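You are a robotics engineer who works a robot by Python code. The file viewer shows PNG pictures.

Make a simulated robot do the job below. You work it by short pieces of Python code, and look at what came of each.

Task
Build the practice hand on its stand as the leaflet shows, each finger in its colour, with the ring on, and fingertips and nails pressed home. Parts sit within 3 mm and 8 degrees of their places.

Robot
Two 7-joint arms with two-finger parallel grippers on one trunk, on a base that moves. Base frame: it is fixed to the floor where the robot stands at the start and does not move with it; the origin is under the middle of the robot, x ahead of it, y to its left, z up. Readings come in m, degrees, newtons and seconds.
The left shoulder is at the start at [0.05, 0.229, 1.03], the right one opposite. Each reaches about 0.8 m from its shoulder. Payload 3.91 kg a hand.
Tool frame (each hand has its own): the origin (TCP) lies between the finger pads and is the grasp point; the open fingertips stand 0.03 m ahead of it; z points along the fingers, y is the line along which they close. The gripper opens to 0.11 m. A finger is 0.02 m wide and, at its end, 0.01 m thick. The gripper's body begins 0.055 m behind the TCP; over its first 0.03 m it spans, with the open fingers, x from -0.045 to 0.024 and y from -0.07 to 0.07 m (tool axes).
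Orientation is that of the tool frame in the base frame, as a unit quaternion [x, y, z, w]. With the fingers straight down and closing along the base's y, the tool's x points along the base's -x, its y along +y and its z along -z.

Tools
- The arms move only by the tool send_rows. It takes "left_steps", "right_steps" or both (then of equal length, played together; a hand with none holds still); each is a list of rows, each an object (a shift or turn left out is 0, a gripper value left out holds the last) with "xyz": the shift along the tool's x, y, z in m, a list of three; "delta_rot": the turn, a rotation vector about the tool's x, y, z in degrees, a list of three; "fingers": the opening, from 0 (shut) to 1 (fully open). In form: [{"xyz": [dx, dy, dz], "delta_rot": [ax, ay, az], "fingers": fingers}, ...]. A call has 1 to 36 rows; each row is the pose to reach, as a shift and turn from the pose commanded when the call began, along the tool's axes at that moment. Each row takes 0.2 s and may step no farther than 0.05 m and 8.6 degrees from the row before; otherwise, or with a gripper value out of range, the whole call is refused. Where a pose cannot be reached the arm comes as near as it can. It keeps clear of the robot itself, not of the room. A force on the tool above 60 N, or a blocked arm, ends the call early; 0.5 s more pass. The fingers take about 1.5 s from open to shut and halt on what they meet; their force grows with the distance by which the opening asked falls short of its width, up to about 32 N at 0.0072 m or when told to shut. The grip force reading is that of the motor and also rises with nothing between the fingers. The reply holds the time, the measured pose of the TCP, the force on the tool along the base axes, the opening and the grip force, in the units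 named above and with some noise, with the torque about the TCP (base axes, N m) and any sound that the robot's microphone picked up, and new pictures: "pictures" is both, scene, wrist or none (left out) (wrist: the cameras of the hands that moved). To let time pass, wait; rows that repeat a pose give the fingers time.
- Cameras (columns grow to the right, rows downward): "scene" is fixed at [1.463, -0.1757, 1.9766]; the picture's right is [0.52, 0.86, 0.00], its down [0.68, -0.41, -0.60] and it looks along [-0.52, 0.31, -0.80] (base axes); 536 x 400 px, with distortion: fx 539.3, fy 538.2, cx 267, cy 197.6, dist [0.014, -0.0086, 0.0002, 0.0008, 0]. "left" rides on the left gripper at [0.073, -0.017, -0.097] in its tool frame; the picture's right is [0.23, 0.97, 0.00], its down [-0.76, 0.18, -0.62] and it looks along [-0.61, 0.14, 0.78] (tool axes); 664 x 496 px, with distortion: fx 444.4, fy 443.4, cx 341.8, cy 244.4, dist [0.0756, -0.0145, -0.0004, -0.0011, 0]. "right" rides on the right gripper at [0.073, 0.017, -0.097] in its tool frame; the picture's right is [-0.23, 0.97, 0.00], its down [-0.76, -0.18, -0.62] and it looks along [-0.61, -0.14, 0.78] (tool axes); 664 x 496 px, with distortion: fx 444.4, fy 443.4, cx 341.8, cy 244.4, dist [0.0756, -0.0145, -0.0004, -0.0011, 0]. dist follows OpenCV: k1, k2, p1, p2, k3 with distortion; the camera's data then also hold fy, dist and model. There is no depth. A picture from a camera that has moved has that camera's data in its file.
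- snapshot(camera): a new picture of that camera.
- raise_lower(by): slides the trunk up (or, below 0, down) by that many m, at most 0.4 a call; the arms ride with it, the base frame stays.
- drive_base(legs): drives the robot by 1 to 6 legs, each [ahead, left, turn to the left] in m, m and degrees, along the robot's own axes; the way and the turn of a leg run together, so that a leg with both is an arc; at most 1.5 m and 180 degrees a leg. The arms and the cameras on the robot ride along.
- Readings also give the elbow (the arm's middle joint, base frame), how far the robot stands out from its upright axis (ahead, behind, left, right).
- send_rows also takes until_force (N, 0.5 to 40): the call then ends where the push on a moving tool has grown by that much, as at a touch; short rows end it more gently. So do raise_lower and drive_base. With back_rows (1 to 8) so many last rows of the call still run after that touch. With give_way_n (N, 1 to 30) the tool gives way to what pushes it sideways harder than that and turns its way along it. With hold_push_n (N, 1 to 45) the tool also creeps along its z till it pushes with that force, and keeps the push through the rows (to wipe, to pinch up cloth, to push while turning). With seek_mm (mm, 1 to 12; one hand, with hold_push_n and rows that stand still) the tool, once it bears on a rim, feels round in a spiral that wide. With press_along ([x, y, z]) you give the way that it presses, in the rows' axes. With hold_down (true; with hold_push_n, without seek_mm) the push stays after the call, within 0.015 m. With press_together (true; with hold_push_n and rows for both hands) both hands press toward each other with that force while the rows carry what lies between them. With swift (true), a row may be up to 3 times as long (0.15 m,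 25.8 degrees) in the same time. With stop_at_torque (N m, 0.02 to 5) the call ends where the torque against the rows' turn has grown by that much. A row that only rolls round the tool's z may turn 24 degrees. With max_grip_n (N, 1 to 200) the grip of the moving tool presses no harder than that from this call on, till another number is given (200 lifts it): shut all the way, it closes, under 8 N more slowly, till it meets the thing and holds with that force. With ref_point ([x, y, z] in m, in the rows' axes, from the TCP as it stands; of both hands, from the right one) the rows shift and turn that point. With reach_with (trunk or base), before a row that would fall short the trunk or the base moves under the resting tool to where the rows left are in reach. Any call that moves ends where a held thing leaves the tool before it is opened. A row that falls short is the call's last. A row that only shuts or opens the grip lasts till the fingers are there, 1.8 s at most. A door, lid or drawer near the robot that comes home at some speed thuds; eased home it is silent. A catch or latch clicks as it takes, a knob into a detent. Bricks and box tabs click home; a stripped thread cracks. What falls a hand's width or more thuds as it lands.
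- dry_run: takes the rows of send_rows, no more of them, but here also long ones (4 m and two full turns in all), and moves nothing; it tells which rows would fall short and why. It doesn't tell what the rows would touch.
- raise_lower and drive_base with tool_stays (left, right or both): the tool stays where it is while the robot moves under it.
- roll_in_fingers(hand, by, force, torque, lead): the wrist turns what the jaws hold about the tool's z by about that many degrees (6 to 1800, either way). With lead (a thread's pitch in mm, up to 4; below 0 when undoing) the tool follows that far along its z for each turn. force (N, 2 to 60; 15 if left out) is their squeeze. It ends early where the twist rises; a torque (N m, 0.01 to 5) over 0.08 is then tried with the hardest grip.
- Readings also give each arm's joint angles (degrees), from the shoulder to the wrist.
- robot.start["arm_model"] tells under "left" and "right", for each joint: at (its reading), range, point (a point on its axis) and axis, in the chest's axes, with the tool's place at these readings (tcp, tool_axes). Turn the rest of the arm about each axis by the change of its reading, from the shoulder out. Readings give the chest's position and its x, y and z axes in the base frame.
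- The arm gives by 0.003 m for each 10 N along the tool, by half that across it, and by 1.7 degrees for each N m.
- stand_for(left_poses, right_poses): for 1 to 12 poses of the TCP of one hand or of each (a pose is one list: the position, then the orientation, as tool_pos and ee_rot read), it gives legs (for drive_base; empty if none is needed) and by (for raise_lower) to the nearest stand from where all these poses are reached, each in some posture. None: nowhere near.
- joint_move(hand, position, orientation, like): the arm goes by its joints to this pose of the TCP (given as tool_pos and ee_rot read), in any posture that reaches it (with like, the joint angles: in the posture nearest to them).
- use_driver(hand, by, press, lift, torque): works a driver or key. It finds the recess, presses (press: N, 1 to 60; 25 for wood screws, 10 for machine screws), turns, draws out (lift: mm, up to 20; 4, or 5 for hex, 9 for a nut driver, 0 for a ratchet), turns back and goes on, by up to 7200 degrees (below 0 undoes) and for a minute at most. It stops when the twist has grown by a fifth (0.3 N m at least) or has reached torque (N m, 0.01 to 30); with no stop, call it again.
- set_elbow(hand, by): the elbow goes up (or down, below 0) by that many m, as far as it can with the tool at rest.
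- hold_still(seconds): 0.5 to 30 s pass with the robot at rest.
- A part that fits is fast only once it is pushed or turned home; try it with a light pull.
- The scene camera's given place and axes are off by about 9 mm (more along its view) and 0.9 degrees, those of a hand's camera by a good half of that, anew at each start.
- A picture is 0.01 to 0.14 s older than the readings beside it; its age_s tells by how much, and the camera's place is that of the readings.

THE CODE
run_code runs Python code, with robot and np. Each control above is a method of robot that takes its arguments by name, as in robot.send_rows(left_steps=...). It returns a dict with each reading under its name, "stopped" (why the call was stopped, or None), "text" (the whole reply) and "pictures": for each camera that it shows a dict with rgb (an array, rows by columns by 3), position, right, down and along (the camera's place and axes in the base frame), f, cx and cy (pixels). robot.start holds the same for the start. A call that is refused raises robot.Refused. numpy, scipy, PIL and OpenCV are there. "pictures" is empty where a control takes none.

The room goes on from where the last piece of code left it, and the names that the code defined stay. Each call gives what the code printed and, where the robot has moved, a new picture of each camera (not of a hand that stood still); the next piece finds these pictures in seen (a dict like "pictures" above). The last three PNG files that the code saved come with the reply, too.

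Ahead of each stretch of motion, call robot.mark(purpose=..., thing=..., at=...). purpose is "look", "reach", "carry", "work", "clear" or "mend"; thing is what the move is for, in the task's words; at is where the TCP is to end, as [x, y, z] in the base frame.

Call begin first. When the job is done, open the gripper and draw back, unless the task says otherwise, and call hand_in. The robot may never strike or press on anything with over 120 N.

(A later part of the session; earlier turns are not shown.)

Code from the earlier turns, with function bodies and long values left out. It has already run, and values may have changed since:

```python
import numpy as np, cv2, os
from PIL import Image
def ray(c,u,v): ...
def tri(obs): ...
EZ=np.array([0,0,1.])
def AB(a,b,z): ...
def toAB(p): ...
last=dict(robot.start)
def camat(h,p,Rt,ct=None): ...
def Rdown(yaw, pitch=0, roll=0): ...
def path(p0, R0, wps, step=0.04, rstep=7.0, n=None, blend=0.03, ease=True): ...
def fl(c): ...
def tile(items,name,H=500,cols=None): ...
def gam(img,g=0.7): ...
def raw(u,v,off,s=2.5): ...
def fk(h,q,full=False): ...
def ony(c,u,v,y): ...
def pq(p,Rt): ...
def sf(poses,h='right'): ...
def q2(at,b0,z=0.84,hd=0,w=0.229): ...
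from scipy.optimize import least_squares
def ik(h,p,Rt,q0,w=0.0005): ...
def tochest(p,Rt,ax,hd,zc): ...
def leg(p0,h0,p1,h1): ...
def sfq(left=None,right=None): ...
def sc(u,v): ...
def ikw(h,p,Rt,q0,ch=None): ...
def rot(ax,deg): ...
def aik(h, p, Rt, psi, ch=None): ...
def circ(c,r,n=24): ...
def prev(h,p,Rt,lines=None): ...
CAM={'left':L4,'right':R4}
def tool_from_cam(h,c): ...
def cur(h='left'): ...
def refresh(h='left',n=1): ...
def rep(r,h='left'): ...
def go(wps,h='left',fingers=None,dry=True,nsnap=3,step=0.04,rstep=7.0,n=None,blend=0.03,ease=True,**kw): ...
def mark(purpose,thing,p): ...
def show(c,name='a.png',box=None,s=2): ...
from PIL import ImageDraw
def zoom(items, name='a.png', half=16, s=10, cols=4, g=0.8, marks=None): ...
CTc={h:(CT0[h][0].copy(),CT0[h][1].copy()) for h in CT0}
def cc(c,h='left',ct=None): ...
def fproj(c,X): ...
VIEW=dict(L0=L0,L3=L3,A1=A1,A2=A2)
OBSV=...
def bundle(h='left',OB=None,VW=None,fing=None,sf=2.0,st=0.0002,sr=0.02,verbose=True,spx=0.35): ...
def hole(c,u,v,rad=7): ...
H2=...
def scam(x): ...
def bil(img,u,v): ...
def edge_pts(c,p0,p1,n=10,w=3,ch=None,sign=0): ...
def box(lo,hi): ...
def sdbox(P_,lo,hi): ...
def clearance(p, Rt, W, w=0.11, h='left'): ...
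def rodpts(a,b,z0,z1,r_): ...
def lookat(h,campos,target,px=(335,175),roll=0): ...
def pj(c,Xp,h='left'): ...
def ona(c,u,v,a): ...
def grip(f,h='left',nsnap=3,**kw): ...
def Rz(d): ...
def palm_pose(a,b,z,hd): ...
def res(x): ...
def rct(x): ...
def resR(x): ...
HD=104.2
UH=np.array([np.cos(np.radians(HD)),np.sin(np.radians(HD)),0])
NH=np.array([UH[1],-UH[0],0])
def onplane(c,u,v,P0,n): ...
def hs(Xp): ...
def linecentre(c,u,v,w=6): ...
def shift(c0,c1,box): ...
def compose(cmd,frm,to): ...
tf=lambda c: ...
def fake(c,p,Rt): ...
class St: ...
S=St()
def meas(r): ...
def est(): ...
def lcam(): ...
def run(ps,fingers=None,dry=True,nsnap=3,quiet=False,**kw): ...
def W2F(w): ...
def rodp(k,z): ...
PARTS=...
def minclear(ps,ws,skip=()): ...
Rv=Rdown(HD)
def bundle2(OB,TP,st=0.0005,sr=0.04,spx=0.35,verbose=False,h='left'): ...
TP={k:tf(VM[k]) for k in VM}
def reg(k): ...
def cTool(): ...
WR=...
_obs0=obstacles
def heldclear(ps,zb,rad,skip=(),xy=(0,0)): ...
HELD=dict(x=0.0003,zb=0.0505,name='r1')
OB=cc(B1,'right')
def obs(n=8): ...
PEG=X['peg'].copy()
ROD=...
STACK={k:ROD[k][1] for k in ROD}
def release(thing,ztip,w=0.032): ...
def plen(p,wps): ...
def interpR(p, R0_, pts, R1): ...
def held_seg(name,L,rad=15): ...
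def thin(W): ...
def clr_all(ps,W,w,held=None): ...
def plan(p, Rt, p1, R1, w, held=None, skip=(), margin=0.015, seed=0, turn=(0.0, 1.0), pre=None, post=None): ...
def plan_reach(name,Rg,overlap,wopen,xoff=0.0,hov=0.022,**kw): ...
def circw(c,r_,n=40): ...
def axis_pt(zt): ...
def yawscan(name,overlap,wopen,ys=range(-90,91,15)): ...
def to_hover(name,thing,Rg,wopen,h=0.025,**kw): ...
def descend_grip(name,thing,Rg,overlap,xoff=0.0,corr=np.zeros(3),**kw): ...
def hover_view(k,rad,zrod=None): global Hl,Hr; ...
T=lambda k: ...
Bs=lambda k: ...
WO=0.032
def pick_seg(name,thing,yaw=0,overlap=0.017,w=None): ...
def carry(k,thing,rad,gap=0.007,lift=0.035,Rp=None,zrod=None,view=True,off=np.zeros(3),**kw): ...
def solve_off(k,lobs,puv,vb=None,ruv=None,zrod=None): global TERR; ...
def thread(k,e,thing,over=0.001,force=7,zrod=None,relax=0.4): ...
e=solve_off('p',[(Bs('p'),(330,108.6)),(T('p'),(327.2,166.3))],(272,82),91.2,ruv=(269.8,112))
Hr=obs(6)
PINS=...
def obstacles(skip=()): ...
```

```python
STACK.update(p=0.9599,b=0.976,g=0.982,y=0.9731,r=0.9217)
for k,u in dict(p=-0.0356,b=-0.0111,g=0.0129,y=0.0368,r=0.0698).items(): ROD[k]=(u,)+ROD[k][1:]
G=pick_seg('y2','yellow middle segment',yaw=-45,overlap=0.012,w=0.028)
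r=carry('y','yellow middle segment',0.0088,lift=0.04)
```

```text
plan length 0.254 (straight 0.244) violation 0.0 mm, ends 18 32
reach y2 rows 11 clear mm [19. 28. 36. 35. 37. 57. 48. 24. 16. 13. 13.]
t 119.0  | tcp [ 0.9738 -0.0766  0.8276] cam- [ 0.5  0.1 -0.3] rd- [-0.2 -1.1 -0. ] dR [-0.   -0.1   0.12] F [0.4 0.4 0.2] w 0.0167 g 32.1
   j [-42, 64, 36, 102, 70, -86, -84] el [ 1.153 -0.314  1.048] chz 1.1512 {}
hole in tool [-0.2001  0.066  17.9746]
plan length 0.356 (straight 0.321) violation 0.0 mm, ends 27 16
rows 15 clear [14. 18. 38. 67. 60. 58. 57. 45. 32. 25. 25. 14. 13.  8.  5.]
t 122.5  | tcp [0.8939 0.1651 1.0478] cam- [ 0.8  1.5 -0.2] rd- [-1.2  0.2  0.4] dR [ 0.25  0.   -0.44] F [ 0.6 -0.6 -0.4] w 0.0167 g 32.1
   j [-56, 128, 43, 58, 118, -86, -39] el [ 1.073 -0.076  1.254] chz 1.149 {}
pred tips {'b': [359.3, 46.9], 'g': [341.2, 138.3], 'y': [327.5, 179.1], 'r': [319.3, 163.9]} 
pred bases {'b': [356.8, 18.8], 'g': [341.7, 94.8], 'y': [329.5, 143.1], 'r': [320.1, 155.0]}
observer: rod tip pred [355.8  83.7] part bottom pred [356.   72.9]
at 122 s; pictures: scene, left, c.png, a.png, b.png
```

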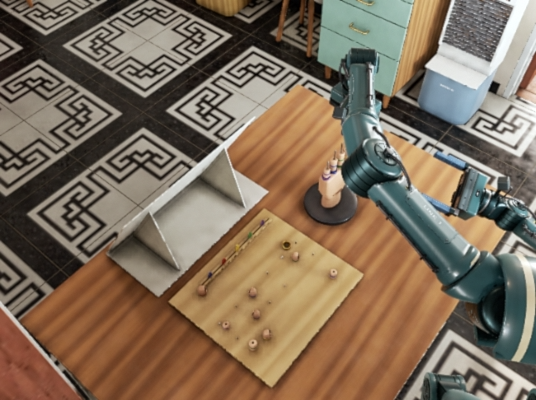

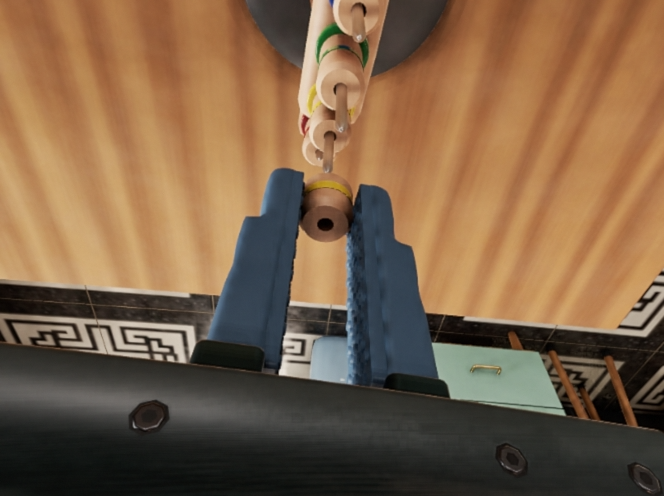

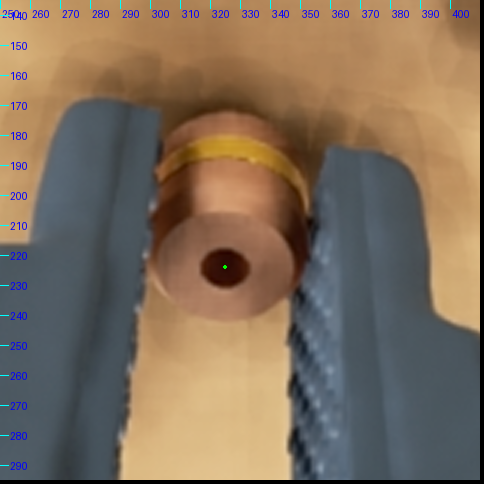

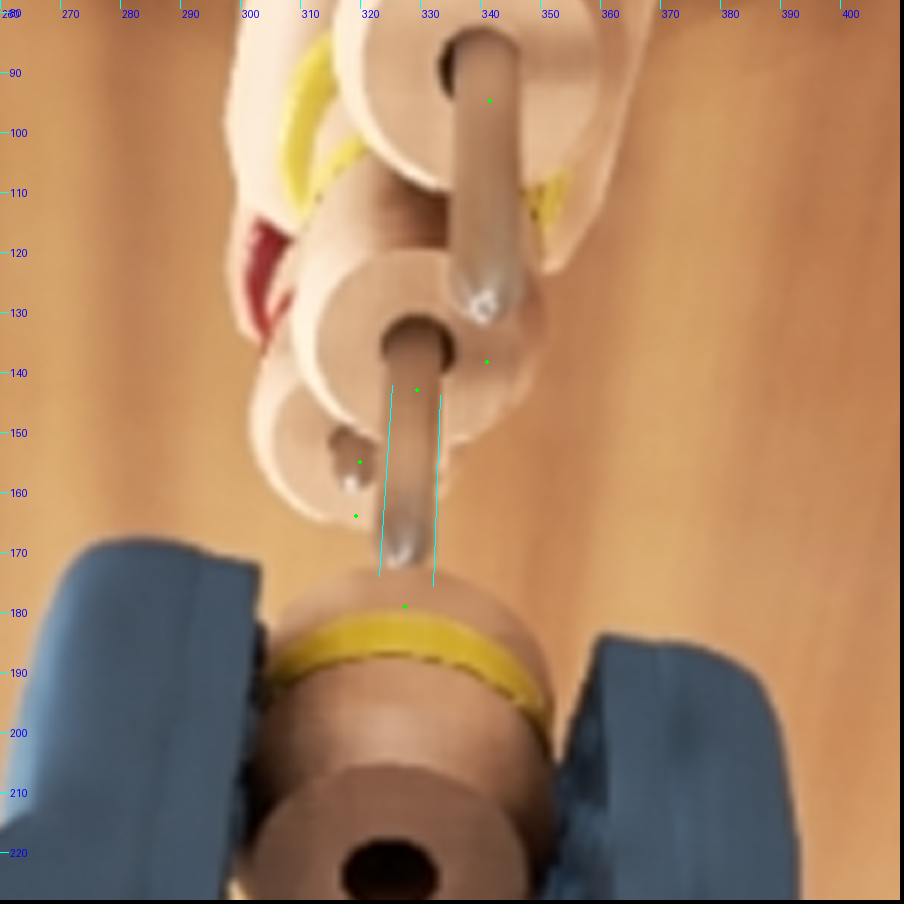

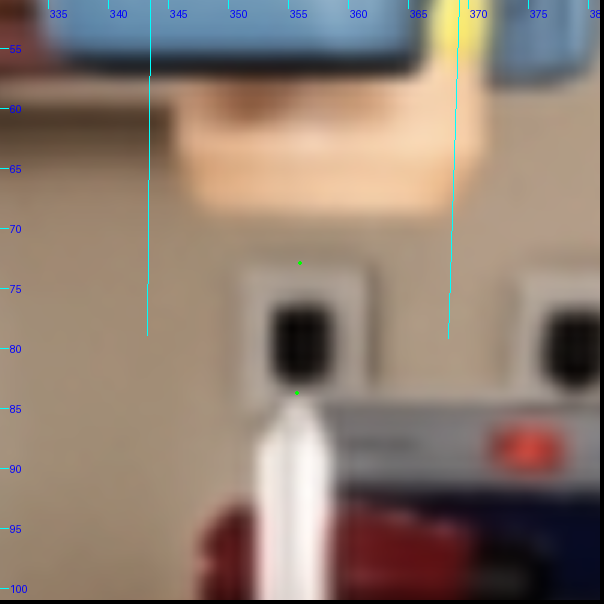

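```python
e=solve_off('y',[(T('g'),(340.3,128.7)),(T('y'),(326.6,170.2)),(T('r'),(318.3,158.7)),(Bs('y'),(328.8,137)),(Bs('g'),(341,87.5))],(358.45,62),68.6,ruv=(355.5,90))
r=thread('y',e,'yellow middle segment onto its rod'); Hr=obs(4); zoom([(Hr,330,120)],half=70,s=5,g=1.1)
```

```text
tool err u,n,z [ 1.67 -0.7   2.59] dx,dzb [ 0.31 -0.14] part-rod u,n,z [ 1.56 -0.67  9.73] res [-0.1  0.4  0.1  1.1  0.5 -0.1 -0.  -0.7 -0.2 -0.2  0.2  0.1 -0.7  1.
  1.7  0.5 -0.1] du -0.1
t 124.6  | tcp [0.8942 0.1642 1.008 ] cam- [ 0.7 -1.2  1.1] rd- [-0.2 -1.5  1.4] dR [0.22 0.15 0.08] F [-0.5  0.2  5.1] w 0.0167 g 32.1
   j [-58, 127, 39, 61, 119, -80, -38] el [ 1.069 -0.079  1.243] chz 1.1498 {}
dropped 39.8 of 39.8 mm
at 125 s; pictures: scene, left, a.png
```

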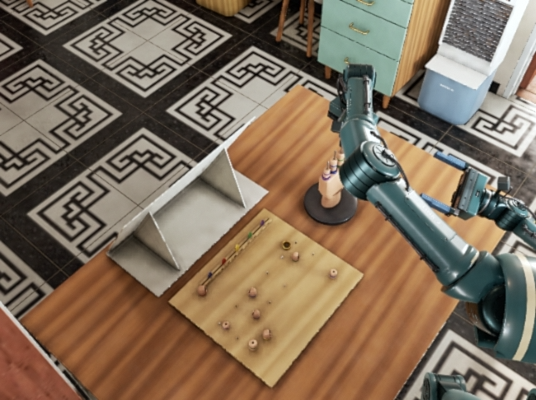

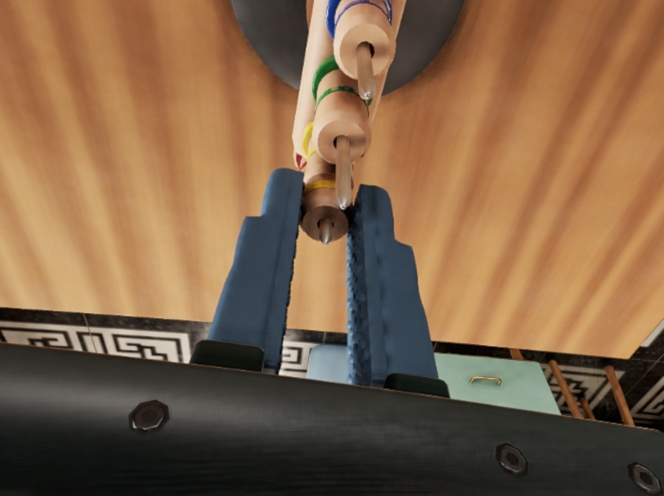

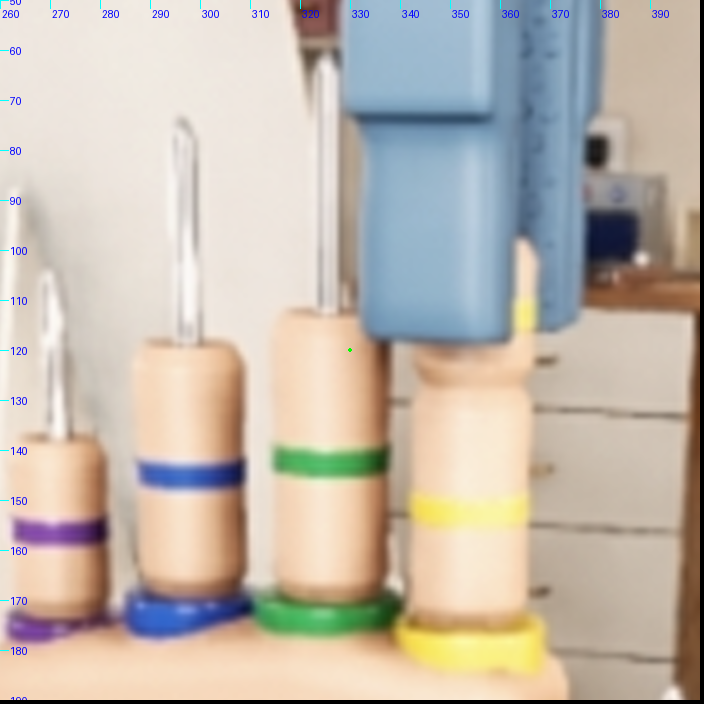

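```python
r=release('yellow middle segment',ROD['y'][2]+0.012); STACK['y']=0.9925
def vcam(k):
    d=camat('left',*TP[k],CTc['left']); d['rgb']=VIEW[k]['rgb']; return d
def annot(k,names=None):
    c=vcam(k); im=Image.fromarray(c['rgb']); d=ImageDraw.Draw(im)
    for n in names or PARTS:
        q=fproj(c,AB(*PARTS[n]))[0]
        if 0<q[0]<664 and 0<q[1]<400 and (AB(*PARTS[n])-c['position'])@c['along']>0: d.ellipse([q[0]-1,q[1]-1,q[0]+1,q[1]+1],fill=(0,255,0)); d.text((q[0]+14,q[1]),n+' %.0f,%.0f'%tuple(q),fill=(0,0,255))
    return np.array(im)
Image.fromarray(np.vstack([np.hstack([annot('Gp1')[:420],annot('Gb1')[:420]]),np.hstack([annot('Gy2')[:420],annot('A10')[:420]])])).save('a.png')
```

```text
t 126.5  | tcp [0.8943 0.1642 1.0443] cam- [ 2.2  1.  -0.7] rd- [0.2 0.1 1.8] dR [ 0.33 -0.01  0.03] F [ 0.3 -0.2  0.3] w 0.0317 g 0.1
at 127 s; pictures: scene, left, a.png
```

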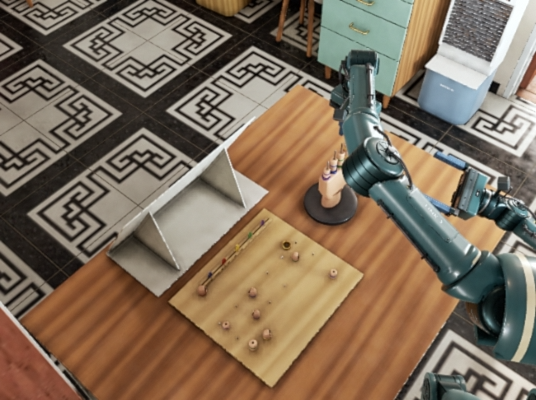

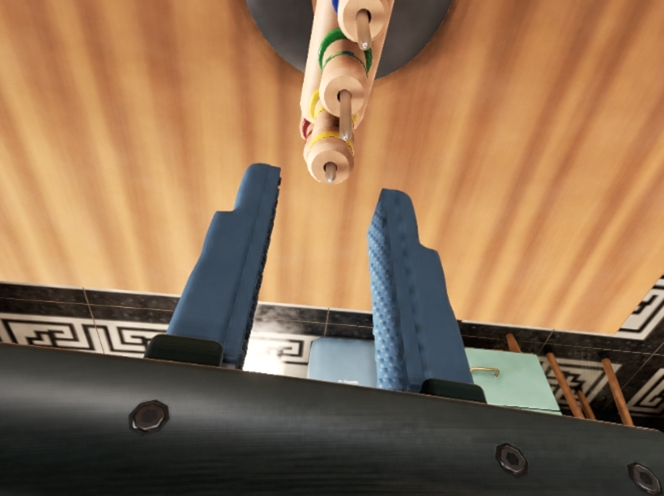

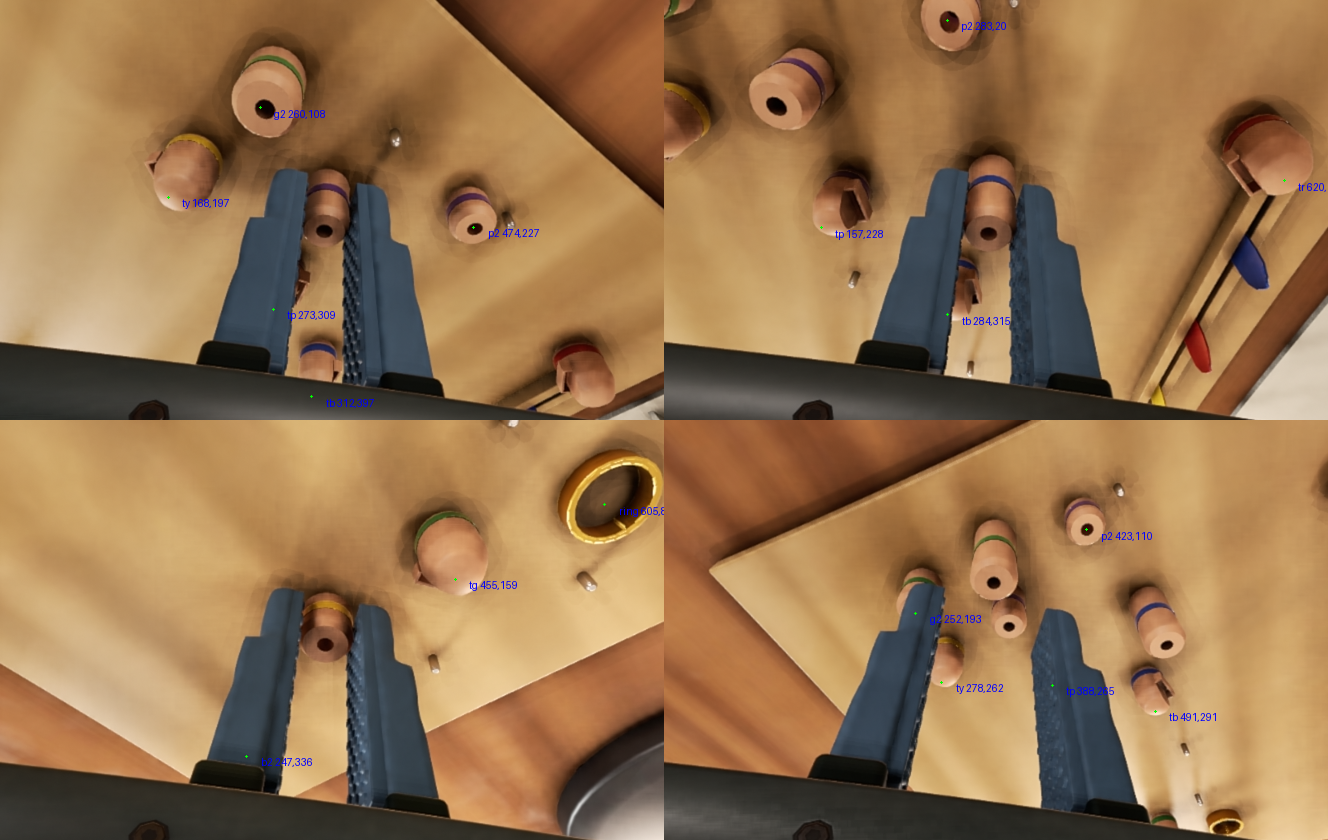

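```python
Gp1=vcam('Gp1'); Gb1=vcam('Gb1')
OBSV['g2']=[('A2',*H2['g2']),('Gp1',*hole(Gp1,265,109,15))]
OBSV['p2']+=[('Gp1',*hole(Gp1,475,229,12)),('Gb1',*hole(Gb1,285,21,16))]; OBSV['p1'].append(('Gb1',*hole(Gb1,112,105,16)))
ct,X,cams=bundle2(OBSV,TP); CTc['left']=ct
for k in cams: cams[k]['rgb']=VIEW[k]['rgb']
for n in('g2','p2','b2'): PARTS[n]=toAB(X[n]); print(n,PARTS[n])
print(toAB(X['peg']),toAB(X['trayc']))
BIAS=-0.001*UH+0.0004*NH-0.001*EZ
G=pick_seg('g2','green middle segment',yaw=0,overlap=0.015)
r=carry('g','green middle segment',0.009,lift=0.04,off=BIAS)
```

```text
dt [9.17 4.05 0.85] [0.41 0.19 0.47] dr [-0.097 -0.329  0.255] [0.099 0.057 0.064] fing [ 0.12  0.87 -0.18] [0.15 0.15 0.58] cost 27.7 dof 86
g2 [ 0.9969 -0.3192  0.8152]
p2 [ 0.9178 -0.3224  0.8064]
b2 [ 1.0293 -0.0551  0.8127]
[0.8905 0.1287 0.8231] [ 0.7654 -0.0029  0.7894]
plan length 0.563 (straight 0.521) violation 0.0 mm, ends 18 35
reach g2 rows 18 clear mm [ 20.  30.  24.  35.  54.  86. 110. 132. 124. 121.  97.  79.  59.  43.
  35.  26.  22.  22.]
t 131.2  | tcp [ 0.9969 -0.3192  0.8299] cam- [ 0.9  0.3 -1.8] rd- [ 0.2 -0.6 -2.1] dR [0.29 0.09 0.07] F [-0.3 -0.5  0.7] w 0.016 g 32.0
   j [-52, 34, 71, 95, 60, -96, -82] el [ 1.291 -0.37   0.994] chz 1.1501 {}
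hole in tool [-1.5275  0.0971 14.7773]
plan length 0.525 (straight 0.515) violation 0.0 mm, ends 27 22
rows 19 clear [ 20.  21.  27.  48.  69.  93. 114. 131. 138. 142. 124.  95.  71.  56.
  33.  20.  12.   7.   4.]
t 135.3  | tcp [0.8919 0.1389 1.0645] cam- [-0.   0.6  0.2] rd- [-0.3 -0.4 -0.1] dR [0.4  0.11 0.08] F [ 0.9 -0.2  0. ] w 0.016 g 32.1
   j [-54, 122, 49, 62, 111, -91, -38] el [ 1.069 -0.106  1.242] chz 1.1462 {}
pred tips {'p': [357.5, 20.2], 'b': [341.8, 111.6], 'g': [327.3, 182.8], 'y': [317.1, 210.8], 'r': [312.2, 187.9]} 
pred bases {'p': [355.9, 3.1], 'b': [342.1, 79.3], 'g': [329.6, 139.6], 'y': [318.1, 198.4], 'r': [313.1, 179.1]}
observer: rod tip pred [325.1  59.5] part bottom pred [323.5  50. ]
at 135 s; pictures: scene, left, c.png, a.png, b.png
```

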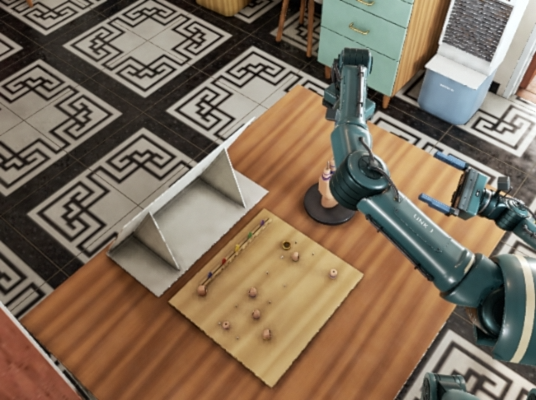

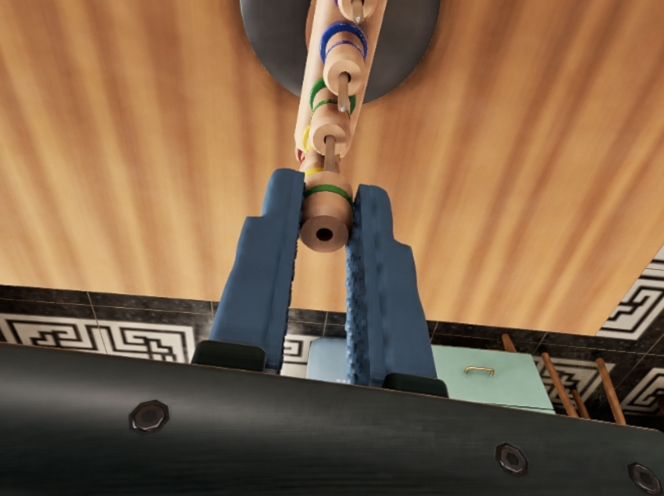

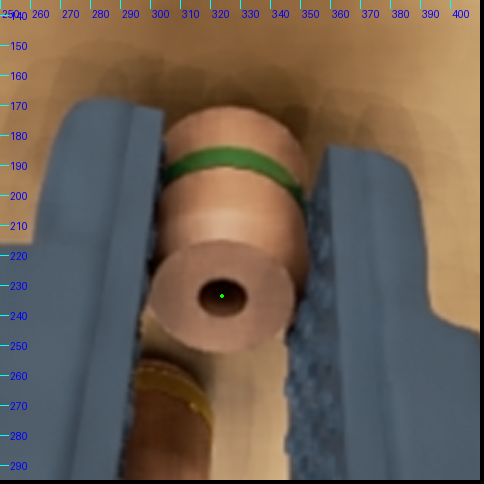

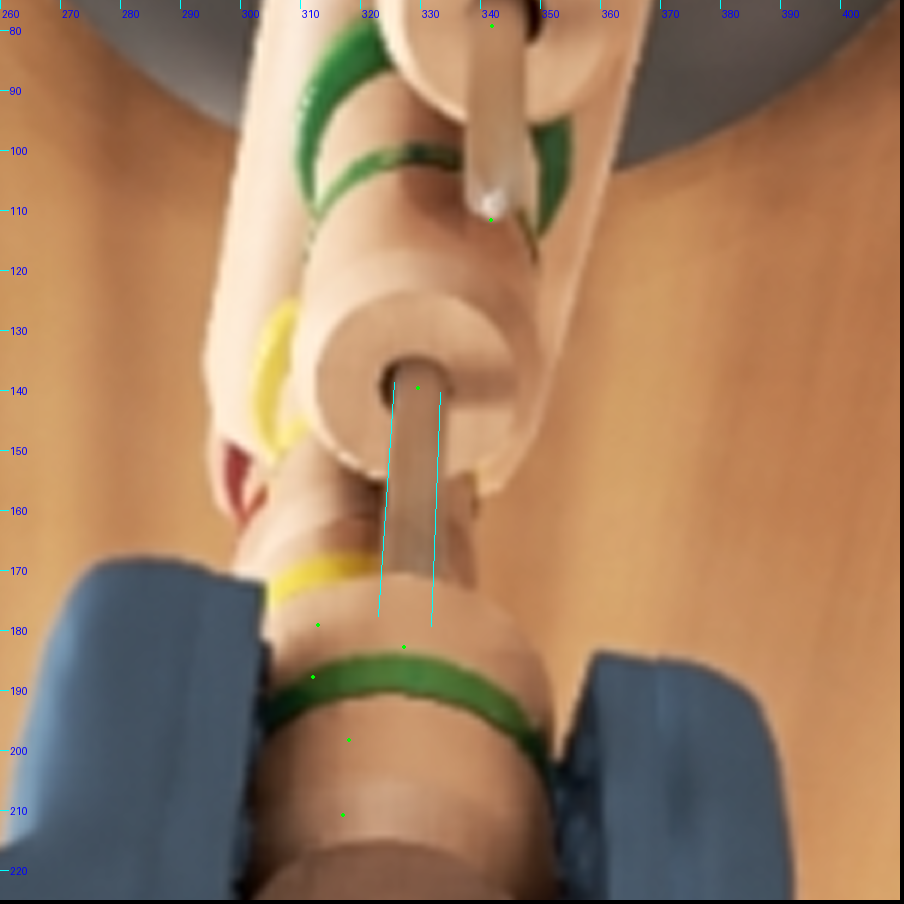

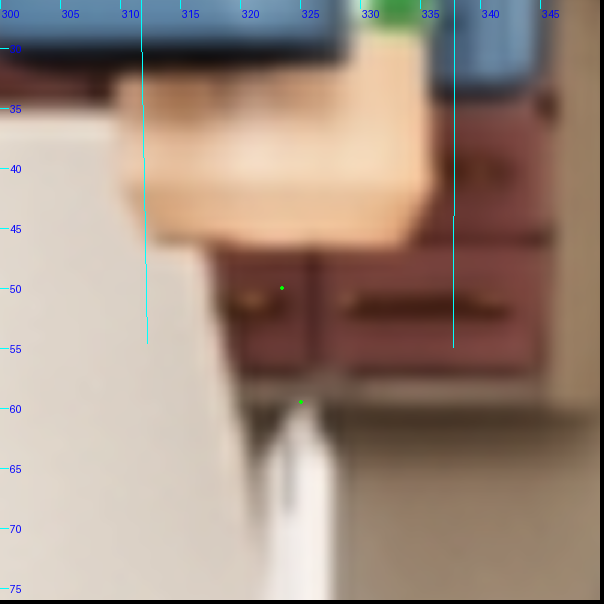

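```python
HELD['x']=-0.0003; HELD['zb']-=0.0017
e=solve_off('g',[(T('b'),(341.7,108.8)),(Bs('g'),(329.8,138.5))],(322.75,35),46.5,ruv=(325,68))
r=thread('g',e,'green middle segment onto its rod'); Hr=obs(4); zoom([(Hr,330,120)],half=70,s=5,g=1.1)
```

```text
tool err u,n,z [ 0.59 -0.12  0.42] dx,dzb [ 0.07 -0.09] part-rod u,n,z [-1.41  0.26  8.21] res [ 0.1  0.7 -0.1 -0.6  0.   0.  -0.2  0.4  0.3  0.1 -0.1] du -0.14
t 137.8  | tcp [0.8917 0.1406 1.0198] cam- [-0.1  0.4  0.8] rd- [-0.1 -0.9 -0.2] dR [0.35 0.03 0.06] F [ 0.  -1.7  1.2] w 0.016 g 32.2
   j [-56, 122, 43, 64, 114, -83, -38] el [ 1.066 -0.102  1.238] chz 1.1509 {}
dropped 44.8 of 44.8 mm
at 138 s; pictures: scene, left, a.png
```

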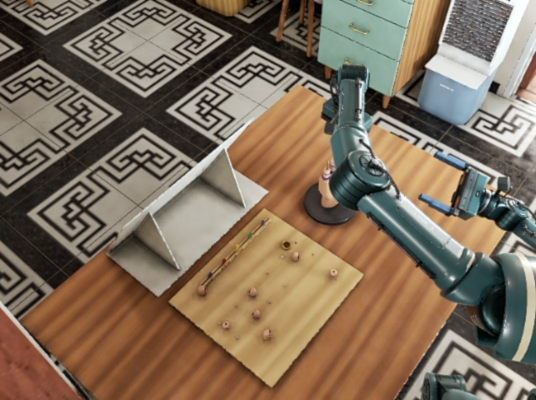

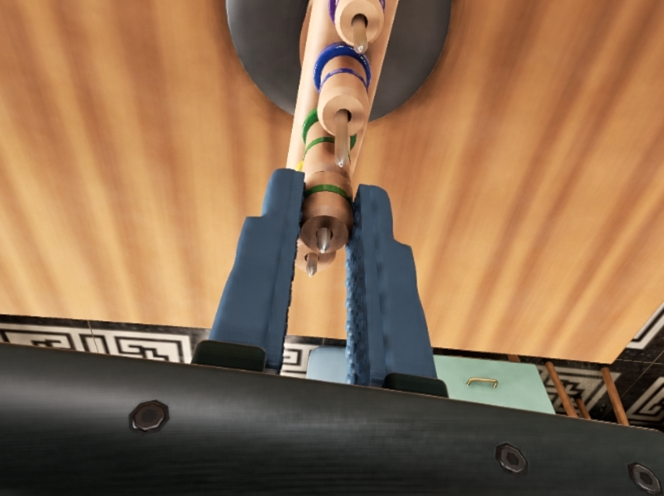

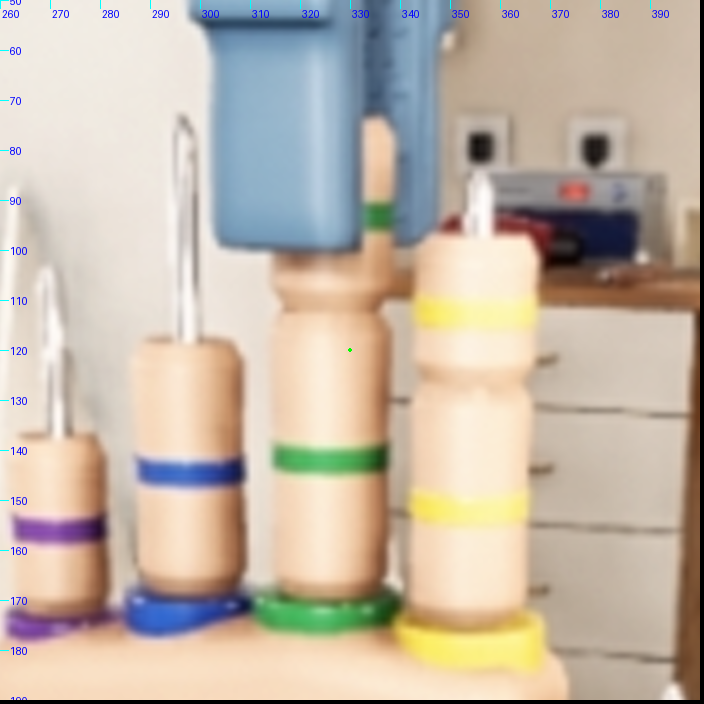

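```python
def held_seg(name,L,rad=14):
    G=cTool(); zt_=0.3*S.p[2]+0.7*meas(last)[2]-PARTS[name][2]; uv=fproj(G,[0,0,zt_])[0]; huv=hole(G,*uv,rad=rad); huv=hole(G,*huv,rad=12); o,d=ray(G,*huv); q=o+d*(zt_-o[2])/d[2]
    print('hole in tool',q*1000); HELD.update(x=q[0],y=q[1],zt=zt_,zb=zt_+L,name=name,uv=huv); return G
r=release('green middle segment',ROD['g'][2]+0.012); STACK['g']=1.008
G=pick_seg('b2','blue middle segment',yaw=0,overlap=0.014)
r=carry('b','blue middle segment',0.0088,lift=0.04,off=BIAS)
```

```text
t 139.4  | tcp [0.8917 0.1405 1.0597] cam- [-1.5  0.1  0.8] rd- [-1.  -2.4  1.3] dR [ 0.22  0.01 -0.05] F [-0.4  0.8 -0.9] w 0.0324 g 0.1
plan length 0.327 (straight 0.301) violation 0.0 mm, ends 19 35
reach b2 rows 12 clear mm [21. 27. 31. 51. 60. 62. 77. 80. 61. 51. 45. 44.]
t 142.9  | tcp [ 1.0293 -0.0551  0.8287] cam- [ 0.7  0.6 -0.6] rd- [-0.6  0.5 -1. ] dR [ 0.21 -0.   -0.07] F [-0.5 -0.6  0.2] w 0.0153 g 32.1
   j [-41, 59, 35, 114, 65, -90, -30] el [ 1.171 -0.321  1.026] chz 1.1495 {}
hole in tool [ 1.1441 -0.1534 15.3901]
plan length 0.305 (straight 0.299) violation 0.0 mm, ends 67 19
rows 13 clear [53. 59. 72. 71. 52. 45. 48. 30. 24. 20. 13.  8.  5.]
t 145.8  | tcp [0.8899 0.1177 1.0537] cam- [-0.1  0.3  0.8] rd- [-0.2 -1.3  0.9] dR [ 0.29 -0.09 -0.05] F [ 0.7 -0.2  0. ] w 0.0153 g 31.8
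   j [-47, 121, 37, 65, 115, -86, -39] el [ 1.072 -0.122  1.256] chz 1.15 {}
pred tips {'p': [344.1, 92.0], 'b': [328.9, 179.6], 'g': [315.5, 245.1], 'y': [307.3, 264.1], 'r': [305.6, 227.3]} 
pred bases {'p': [344.2, 67.9], 'b': [331.1, 139.7], 'g': [316.8, 230.0], 'y': [308.8, 250.1], 'r': [306.7, 217.7]}
observer: rod tip pred [296.   72.8] part bottom pred [294.2  63.8]
at 146 s; pictures: scene, left, c.png, a.png, b.png
```

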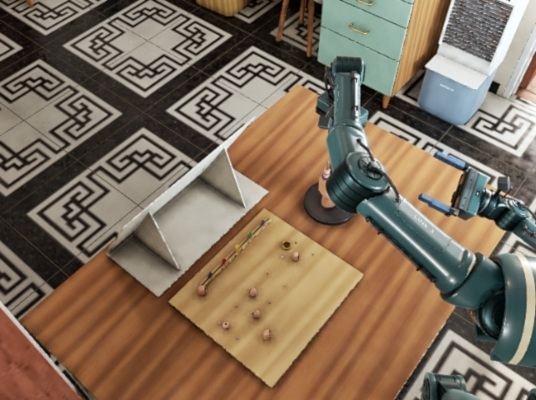

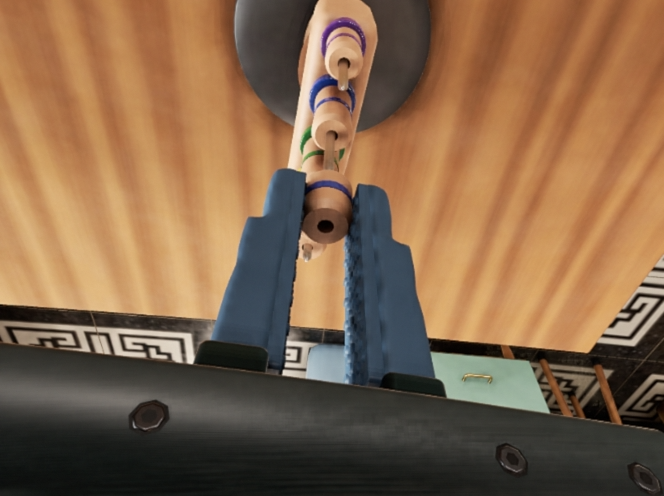

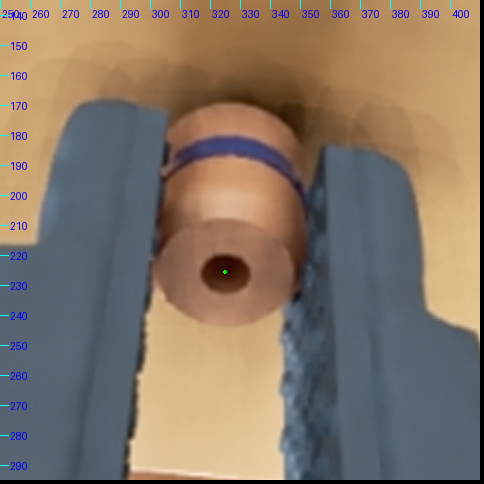

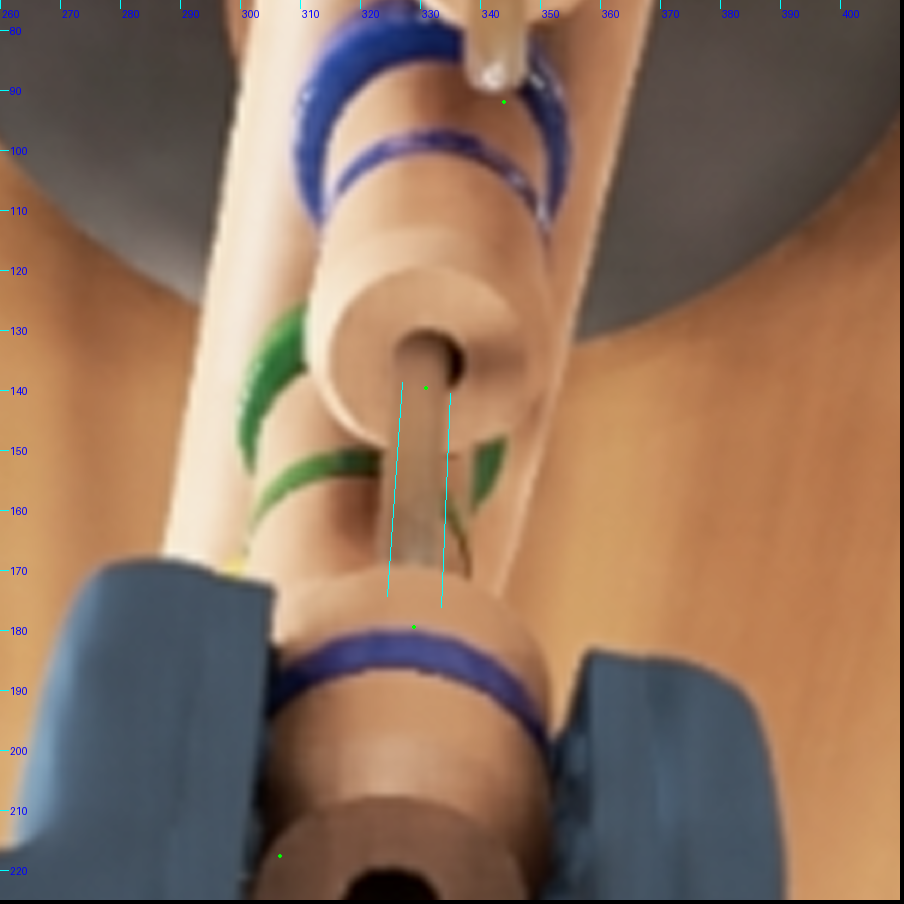

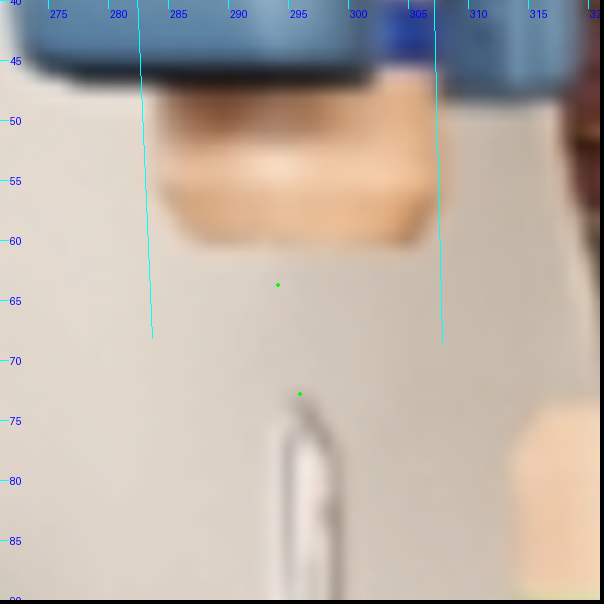

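```python
e=solve_off('b',[(T('p'),(342.4,87.6)),(Bs('b'),(330.2,135))],(296.1,53),60.4,ruv=(296.6,82))
r=thread('b',e,'blue middle segment onto its rod'); Hr=obs(4); zoom([(Hr,320,120)],half=70,s=5,g=1.1)
```

```text
tool err u,n,z [ 0.96 -0.74  1.64] dx,dzb [-0.1  -0.52] part-rod u,n,z [ 0.21 -0.24  8.21] res [ 0.3 -0.3 -0.3  0.5 -0.1  0.2 -0.6  0.5  1.1 -0.2 -0.5] du 0.27
t 148.0  | tcp [0.8899 0.1178 1.012 ] cam- [ 0.7 -0.5  0.7] rd- [-0.9 -1.8  1.8] dR [0.12 0.09 0.01] F [-0.8 -0.5  4.4] w 0.0153 g 31.9
   j [-50, 120, 36, 68, 114, -81, -38] el [ 1.065 -0.121  1.245] chz 1.1503 {}
dropped 41.7 of 41.7 mm
at 148 s; pictures: scene, left, a.png
```

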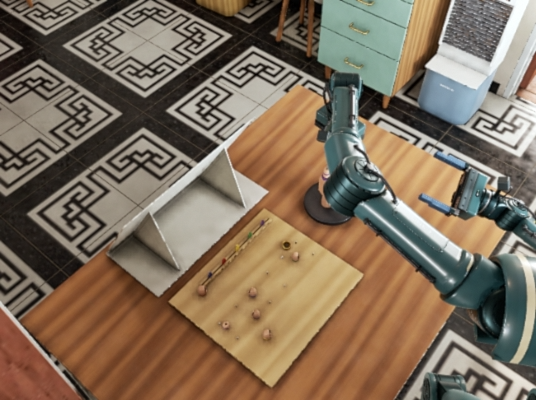

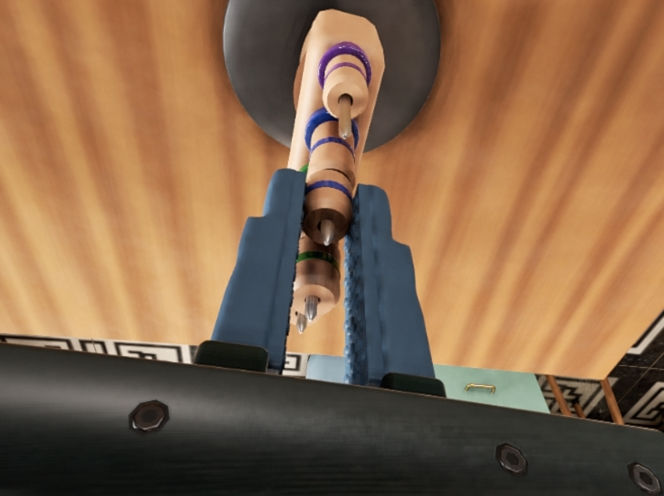

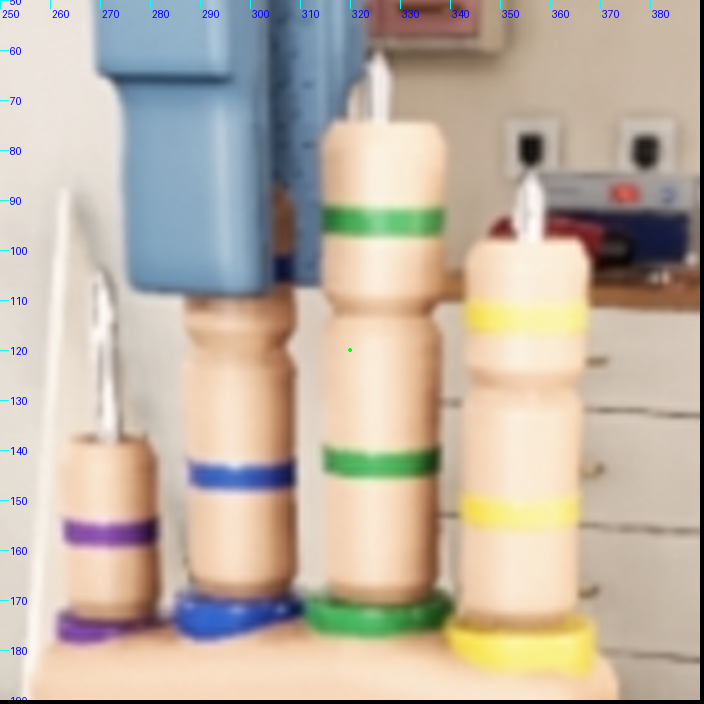

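```python
r=release('blue middle segment',ROD['b'][2]+0.012); STACK['b']=0.999
PINS=np.vstack([PINS,rodpts(0.9558,-0.327,0.785,0.796,0.0018),rodpts(0.9558,-0.269,0.785,0.796,0.0018)])
print('pin by p2',toAB(tri([(cams['A10'],456.5,72),(cams['Gp1'],509,223)])[0]))
yawscan('p2',0.010,0.027,range(-70,-19,10))
G=pick_seg('p2','purple middle segment',yaw=-50,overlap=0.0105,w=0.027)
r=carry('p','purple middle segment',0.0078,lift=0.045,off=BIAS)
```

```text
t 149.9  | tcp [0.8899 0.1178 1.0505] cam- [ 0.2 -0.3  0.1] rd- [ 0.1 -2.1  0.7] dR [ 0.17 -0.06  0.03] F [ 0.5  0.5 -0.2] w 0.0323 g 0.0
pin by p2 [ 0.9008 -0.327   0.7945]
p2 {-70: 13, -60: 11, -50: 8, -40: 5, -30: 2, -20: 0}
plan length 0.479 (straight 0.476) violation 0.0 mm, ends 18 35
reach p2 rows 16 clear mm [ 18.  27.  51.  77.  96. 112. 115. 104.  80.  65.  51.  53.  36.  22.
  10.   8.]
t 153.8  | tcp [ 0.9178 -0.3224  0.8258] cam- [ 1.  -0.3 -1. ] rd- [-0.3 -0.7  0.6] dR [ 0.17  0.1  -0.02] F [ 0.8  0.8 -0.4] w 0.0147 g 31.6
   j [-48, 49, 66, 74, 63, -91, -137] el [ 1.216 -0.35   1.017] chz 1.15 {}
hole in tool [-0.813   0.2897 19.3303]
plan length 0.450 (straight 0.450) violation 0.0 mm, ends 38 16
rows 17 clear [  7.  20.  48.  48.  52.  68.  93. 108. 114. 101.  89.  62.  33.  19.
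  11.   8.   6.]
t 157.7  | tcp [0.8875 0.0914 1.0295] cam- [0.1 1.1 0.3] rd- [-0.6  1.3  0.7] dR [ 0.23  0.12 -0.16] F [ 0.3 -0.2 -0.7] w 0.0146 g 31.8
   j [-49, 114, 43, 70, 108, -87, -38] el [ 1.065 -0.153  1.227] chz 1.1479 {}
pred tips {'p': [327.2, 187.4], 'b': [312.0, 276.4], 'g': [299.2, 338.8], 'y': [293.0, 345.3], 'r': [295.1, 285.2]} 
pred bases {'p': [329.0, 152.6], 'b': [313.4, 259.1], 'g': [301.1, 319.3], 'y': [295.0, 328.0], 'r': [296.5, 273.9]}
observer: rod tip pred [269.4 102.5] part bottom pred [267.6  94.2]
at 158 s; pictures: scene, left, c.png, a.png, b.png
```

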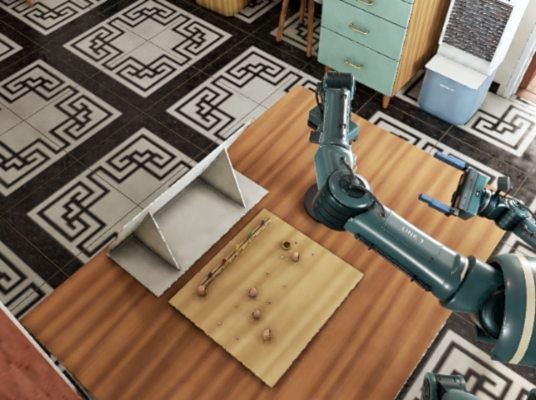

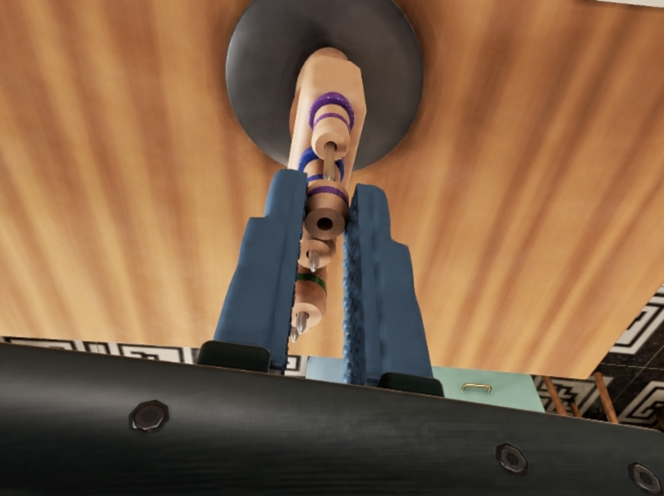

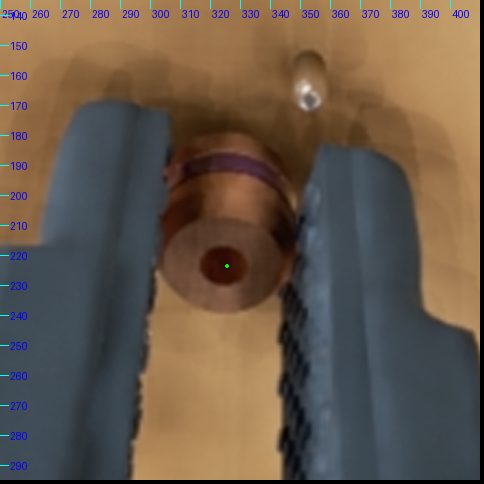

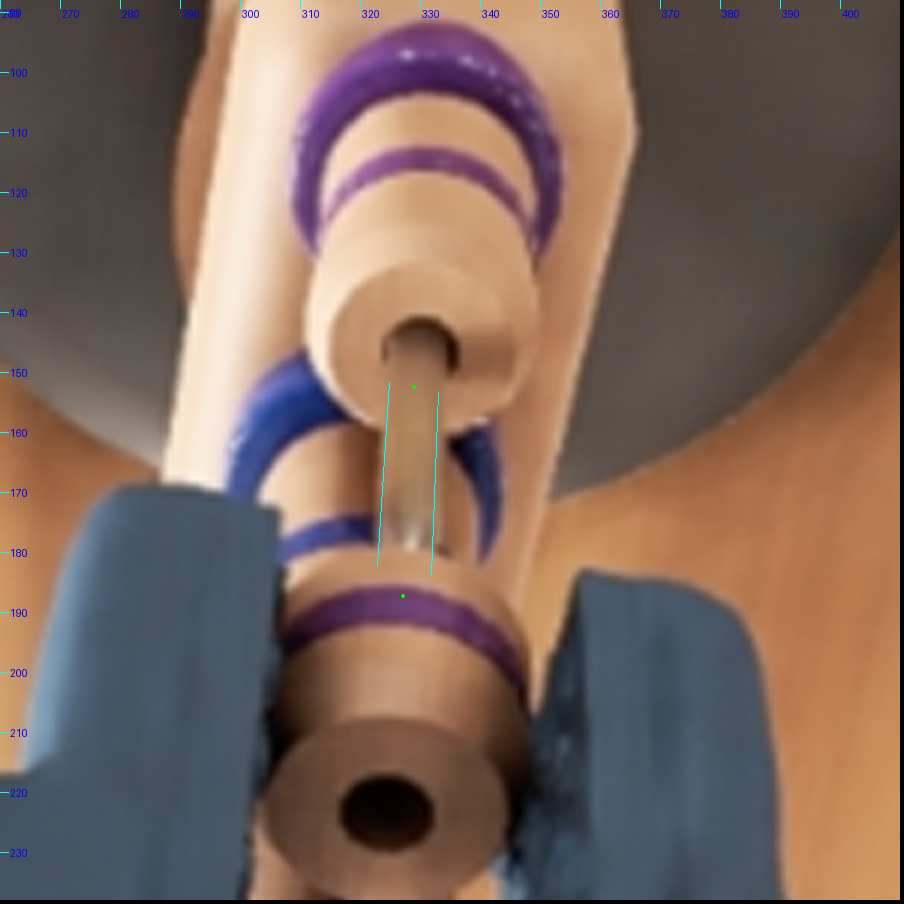

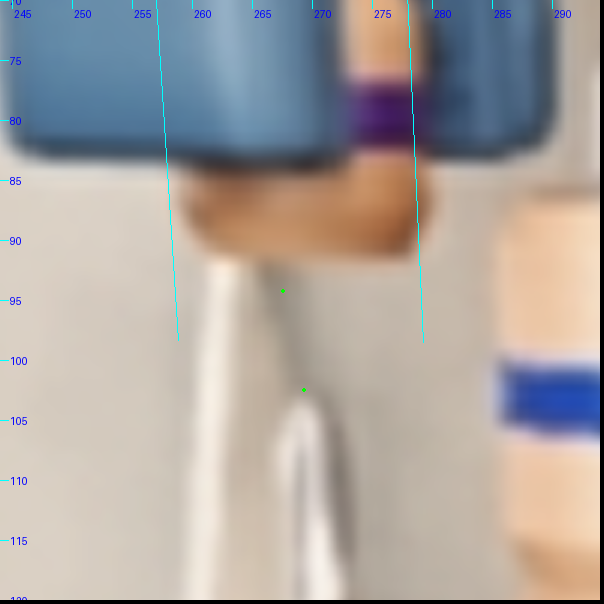

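```python
e=solve_off('p',[(T('p'),(328.5,179.5)),(Bs('p'),(329.7,146))],(269.6,87),91.5,ruv=(269.8,112))
r=thread('p',e,'purple middle segment onto its rod'); Hr=obs(4); zoom([(Hr,310,120)],half=70,s=5,g=1.1)
```

```text
tool err u,n,z [ 2.07 -0.1   1.78] dx,dzb [ 0.02 -0.2 ] part-rod u,n,z [1.25 0.26 8.02] res [-0.2  0.4  0.2 -0.   0.   0.1 -0.4  1.3  1.2  0.  -0.2] du -0.09
t 159.6  | tcp [0.8871 0.091  0.9936] cam- [-0.1  0.4  1.7] rd- [-0.2 -0.1  3.4] dR [ 0.15  0.29 -0.04] F [-0.4 -0.4  5.4] w 0.0146 g 32.0
   j [-52, 113, 42, 71, 107, -82, -38] el [ 1.064 -0.151  1.216] chz 1.1495 {}
dropped 35.9 of 35.9 mm
at 160 s; pictures: scene, left, a.png
```

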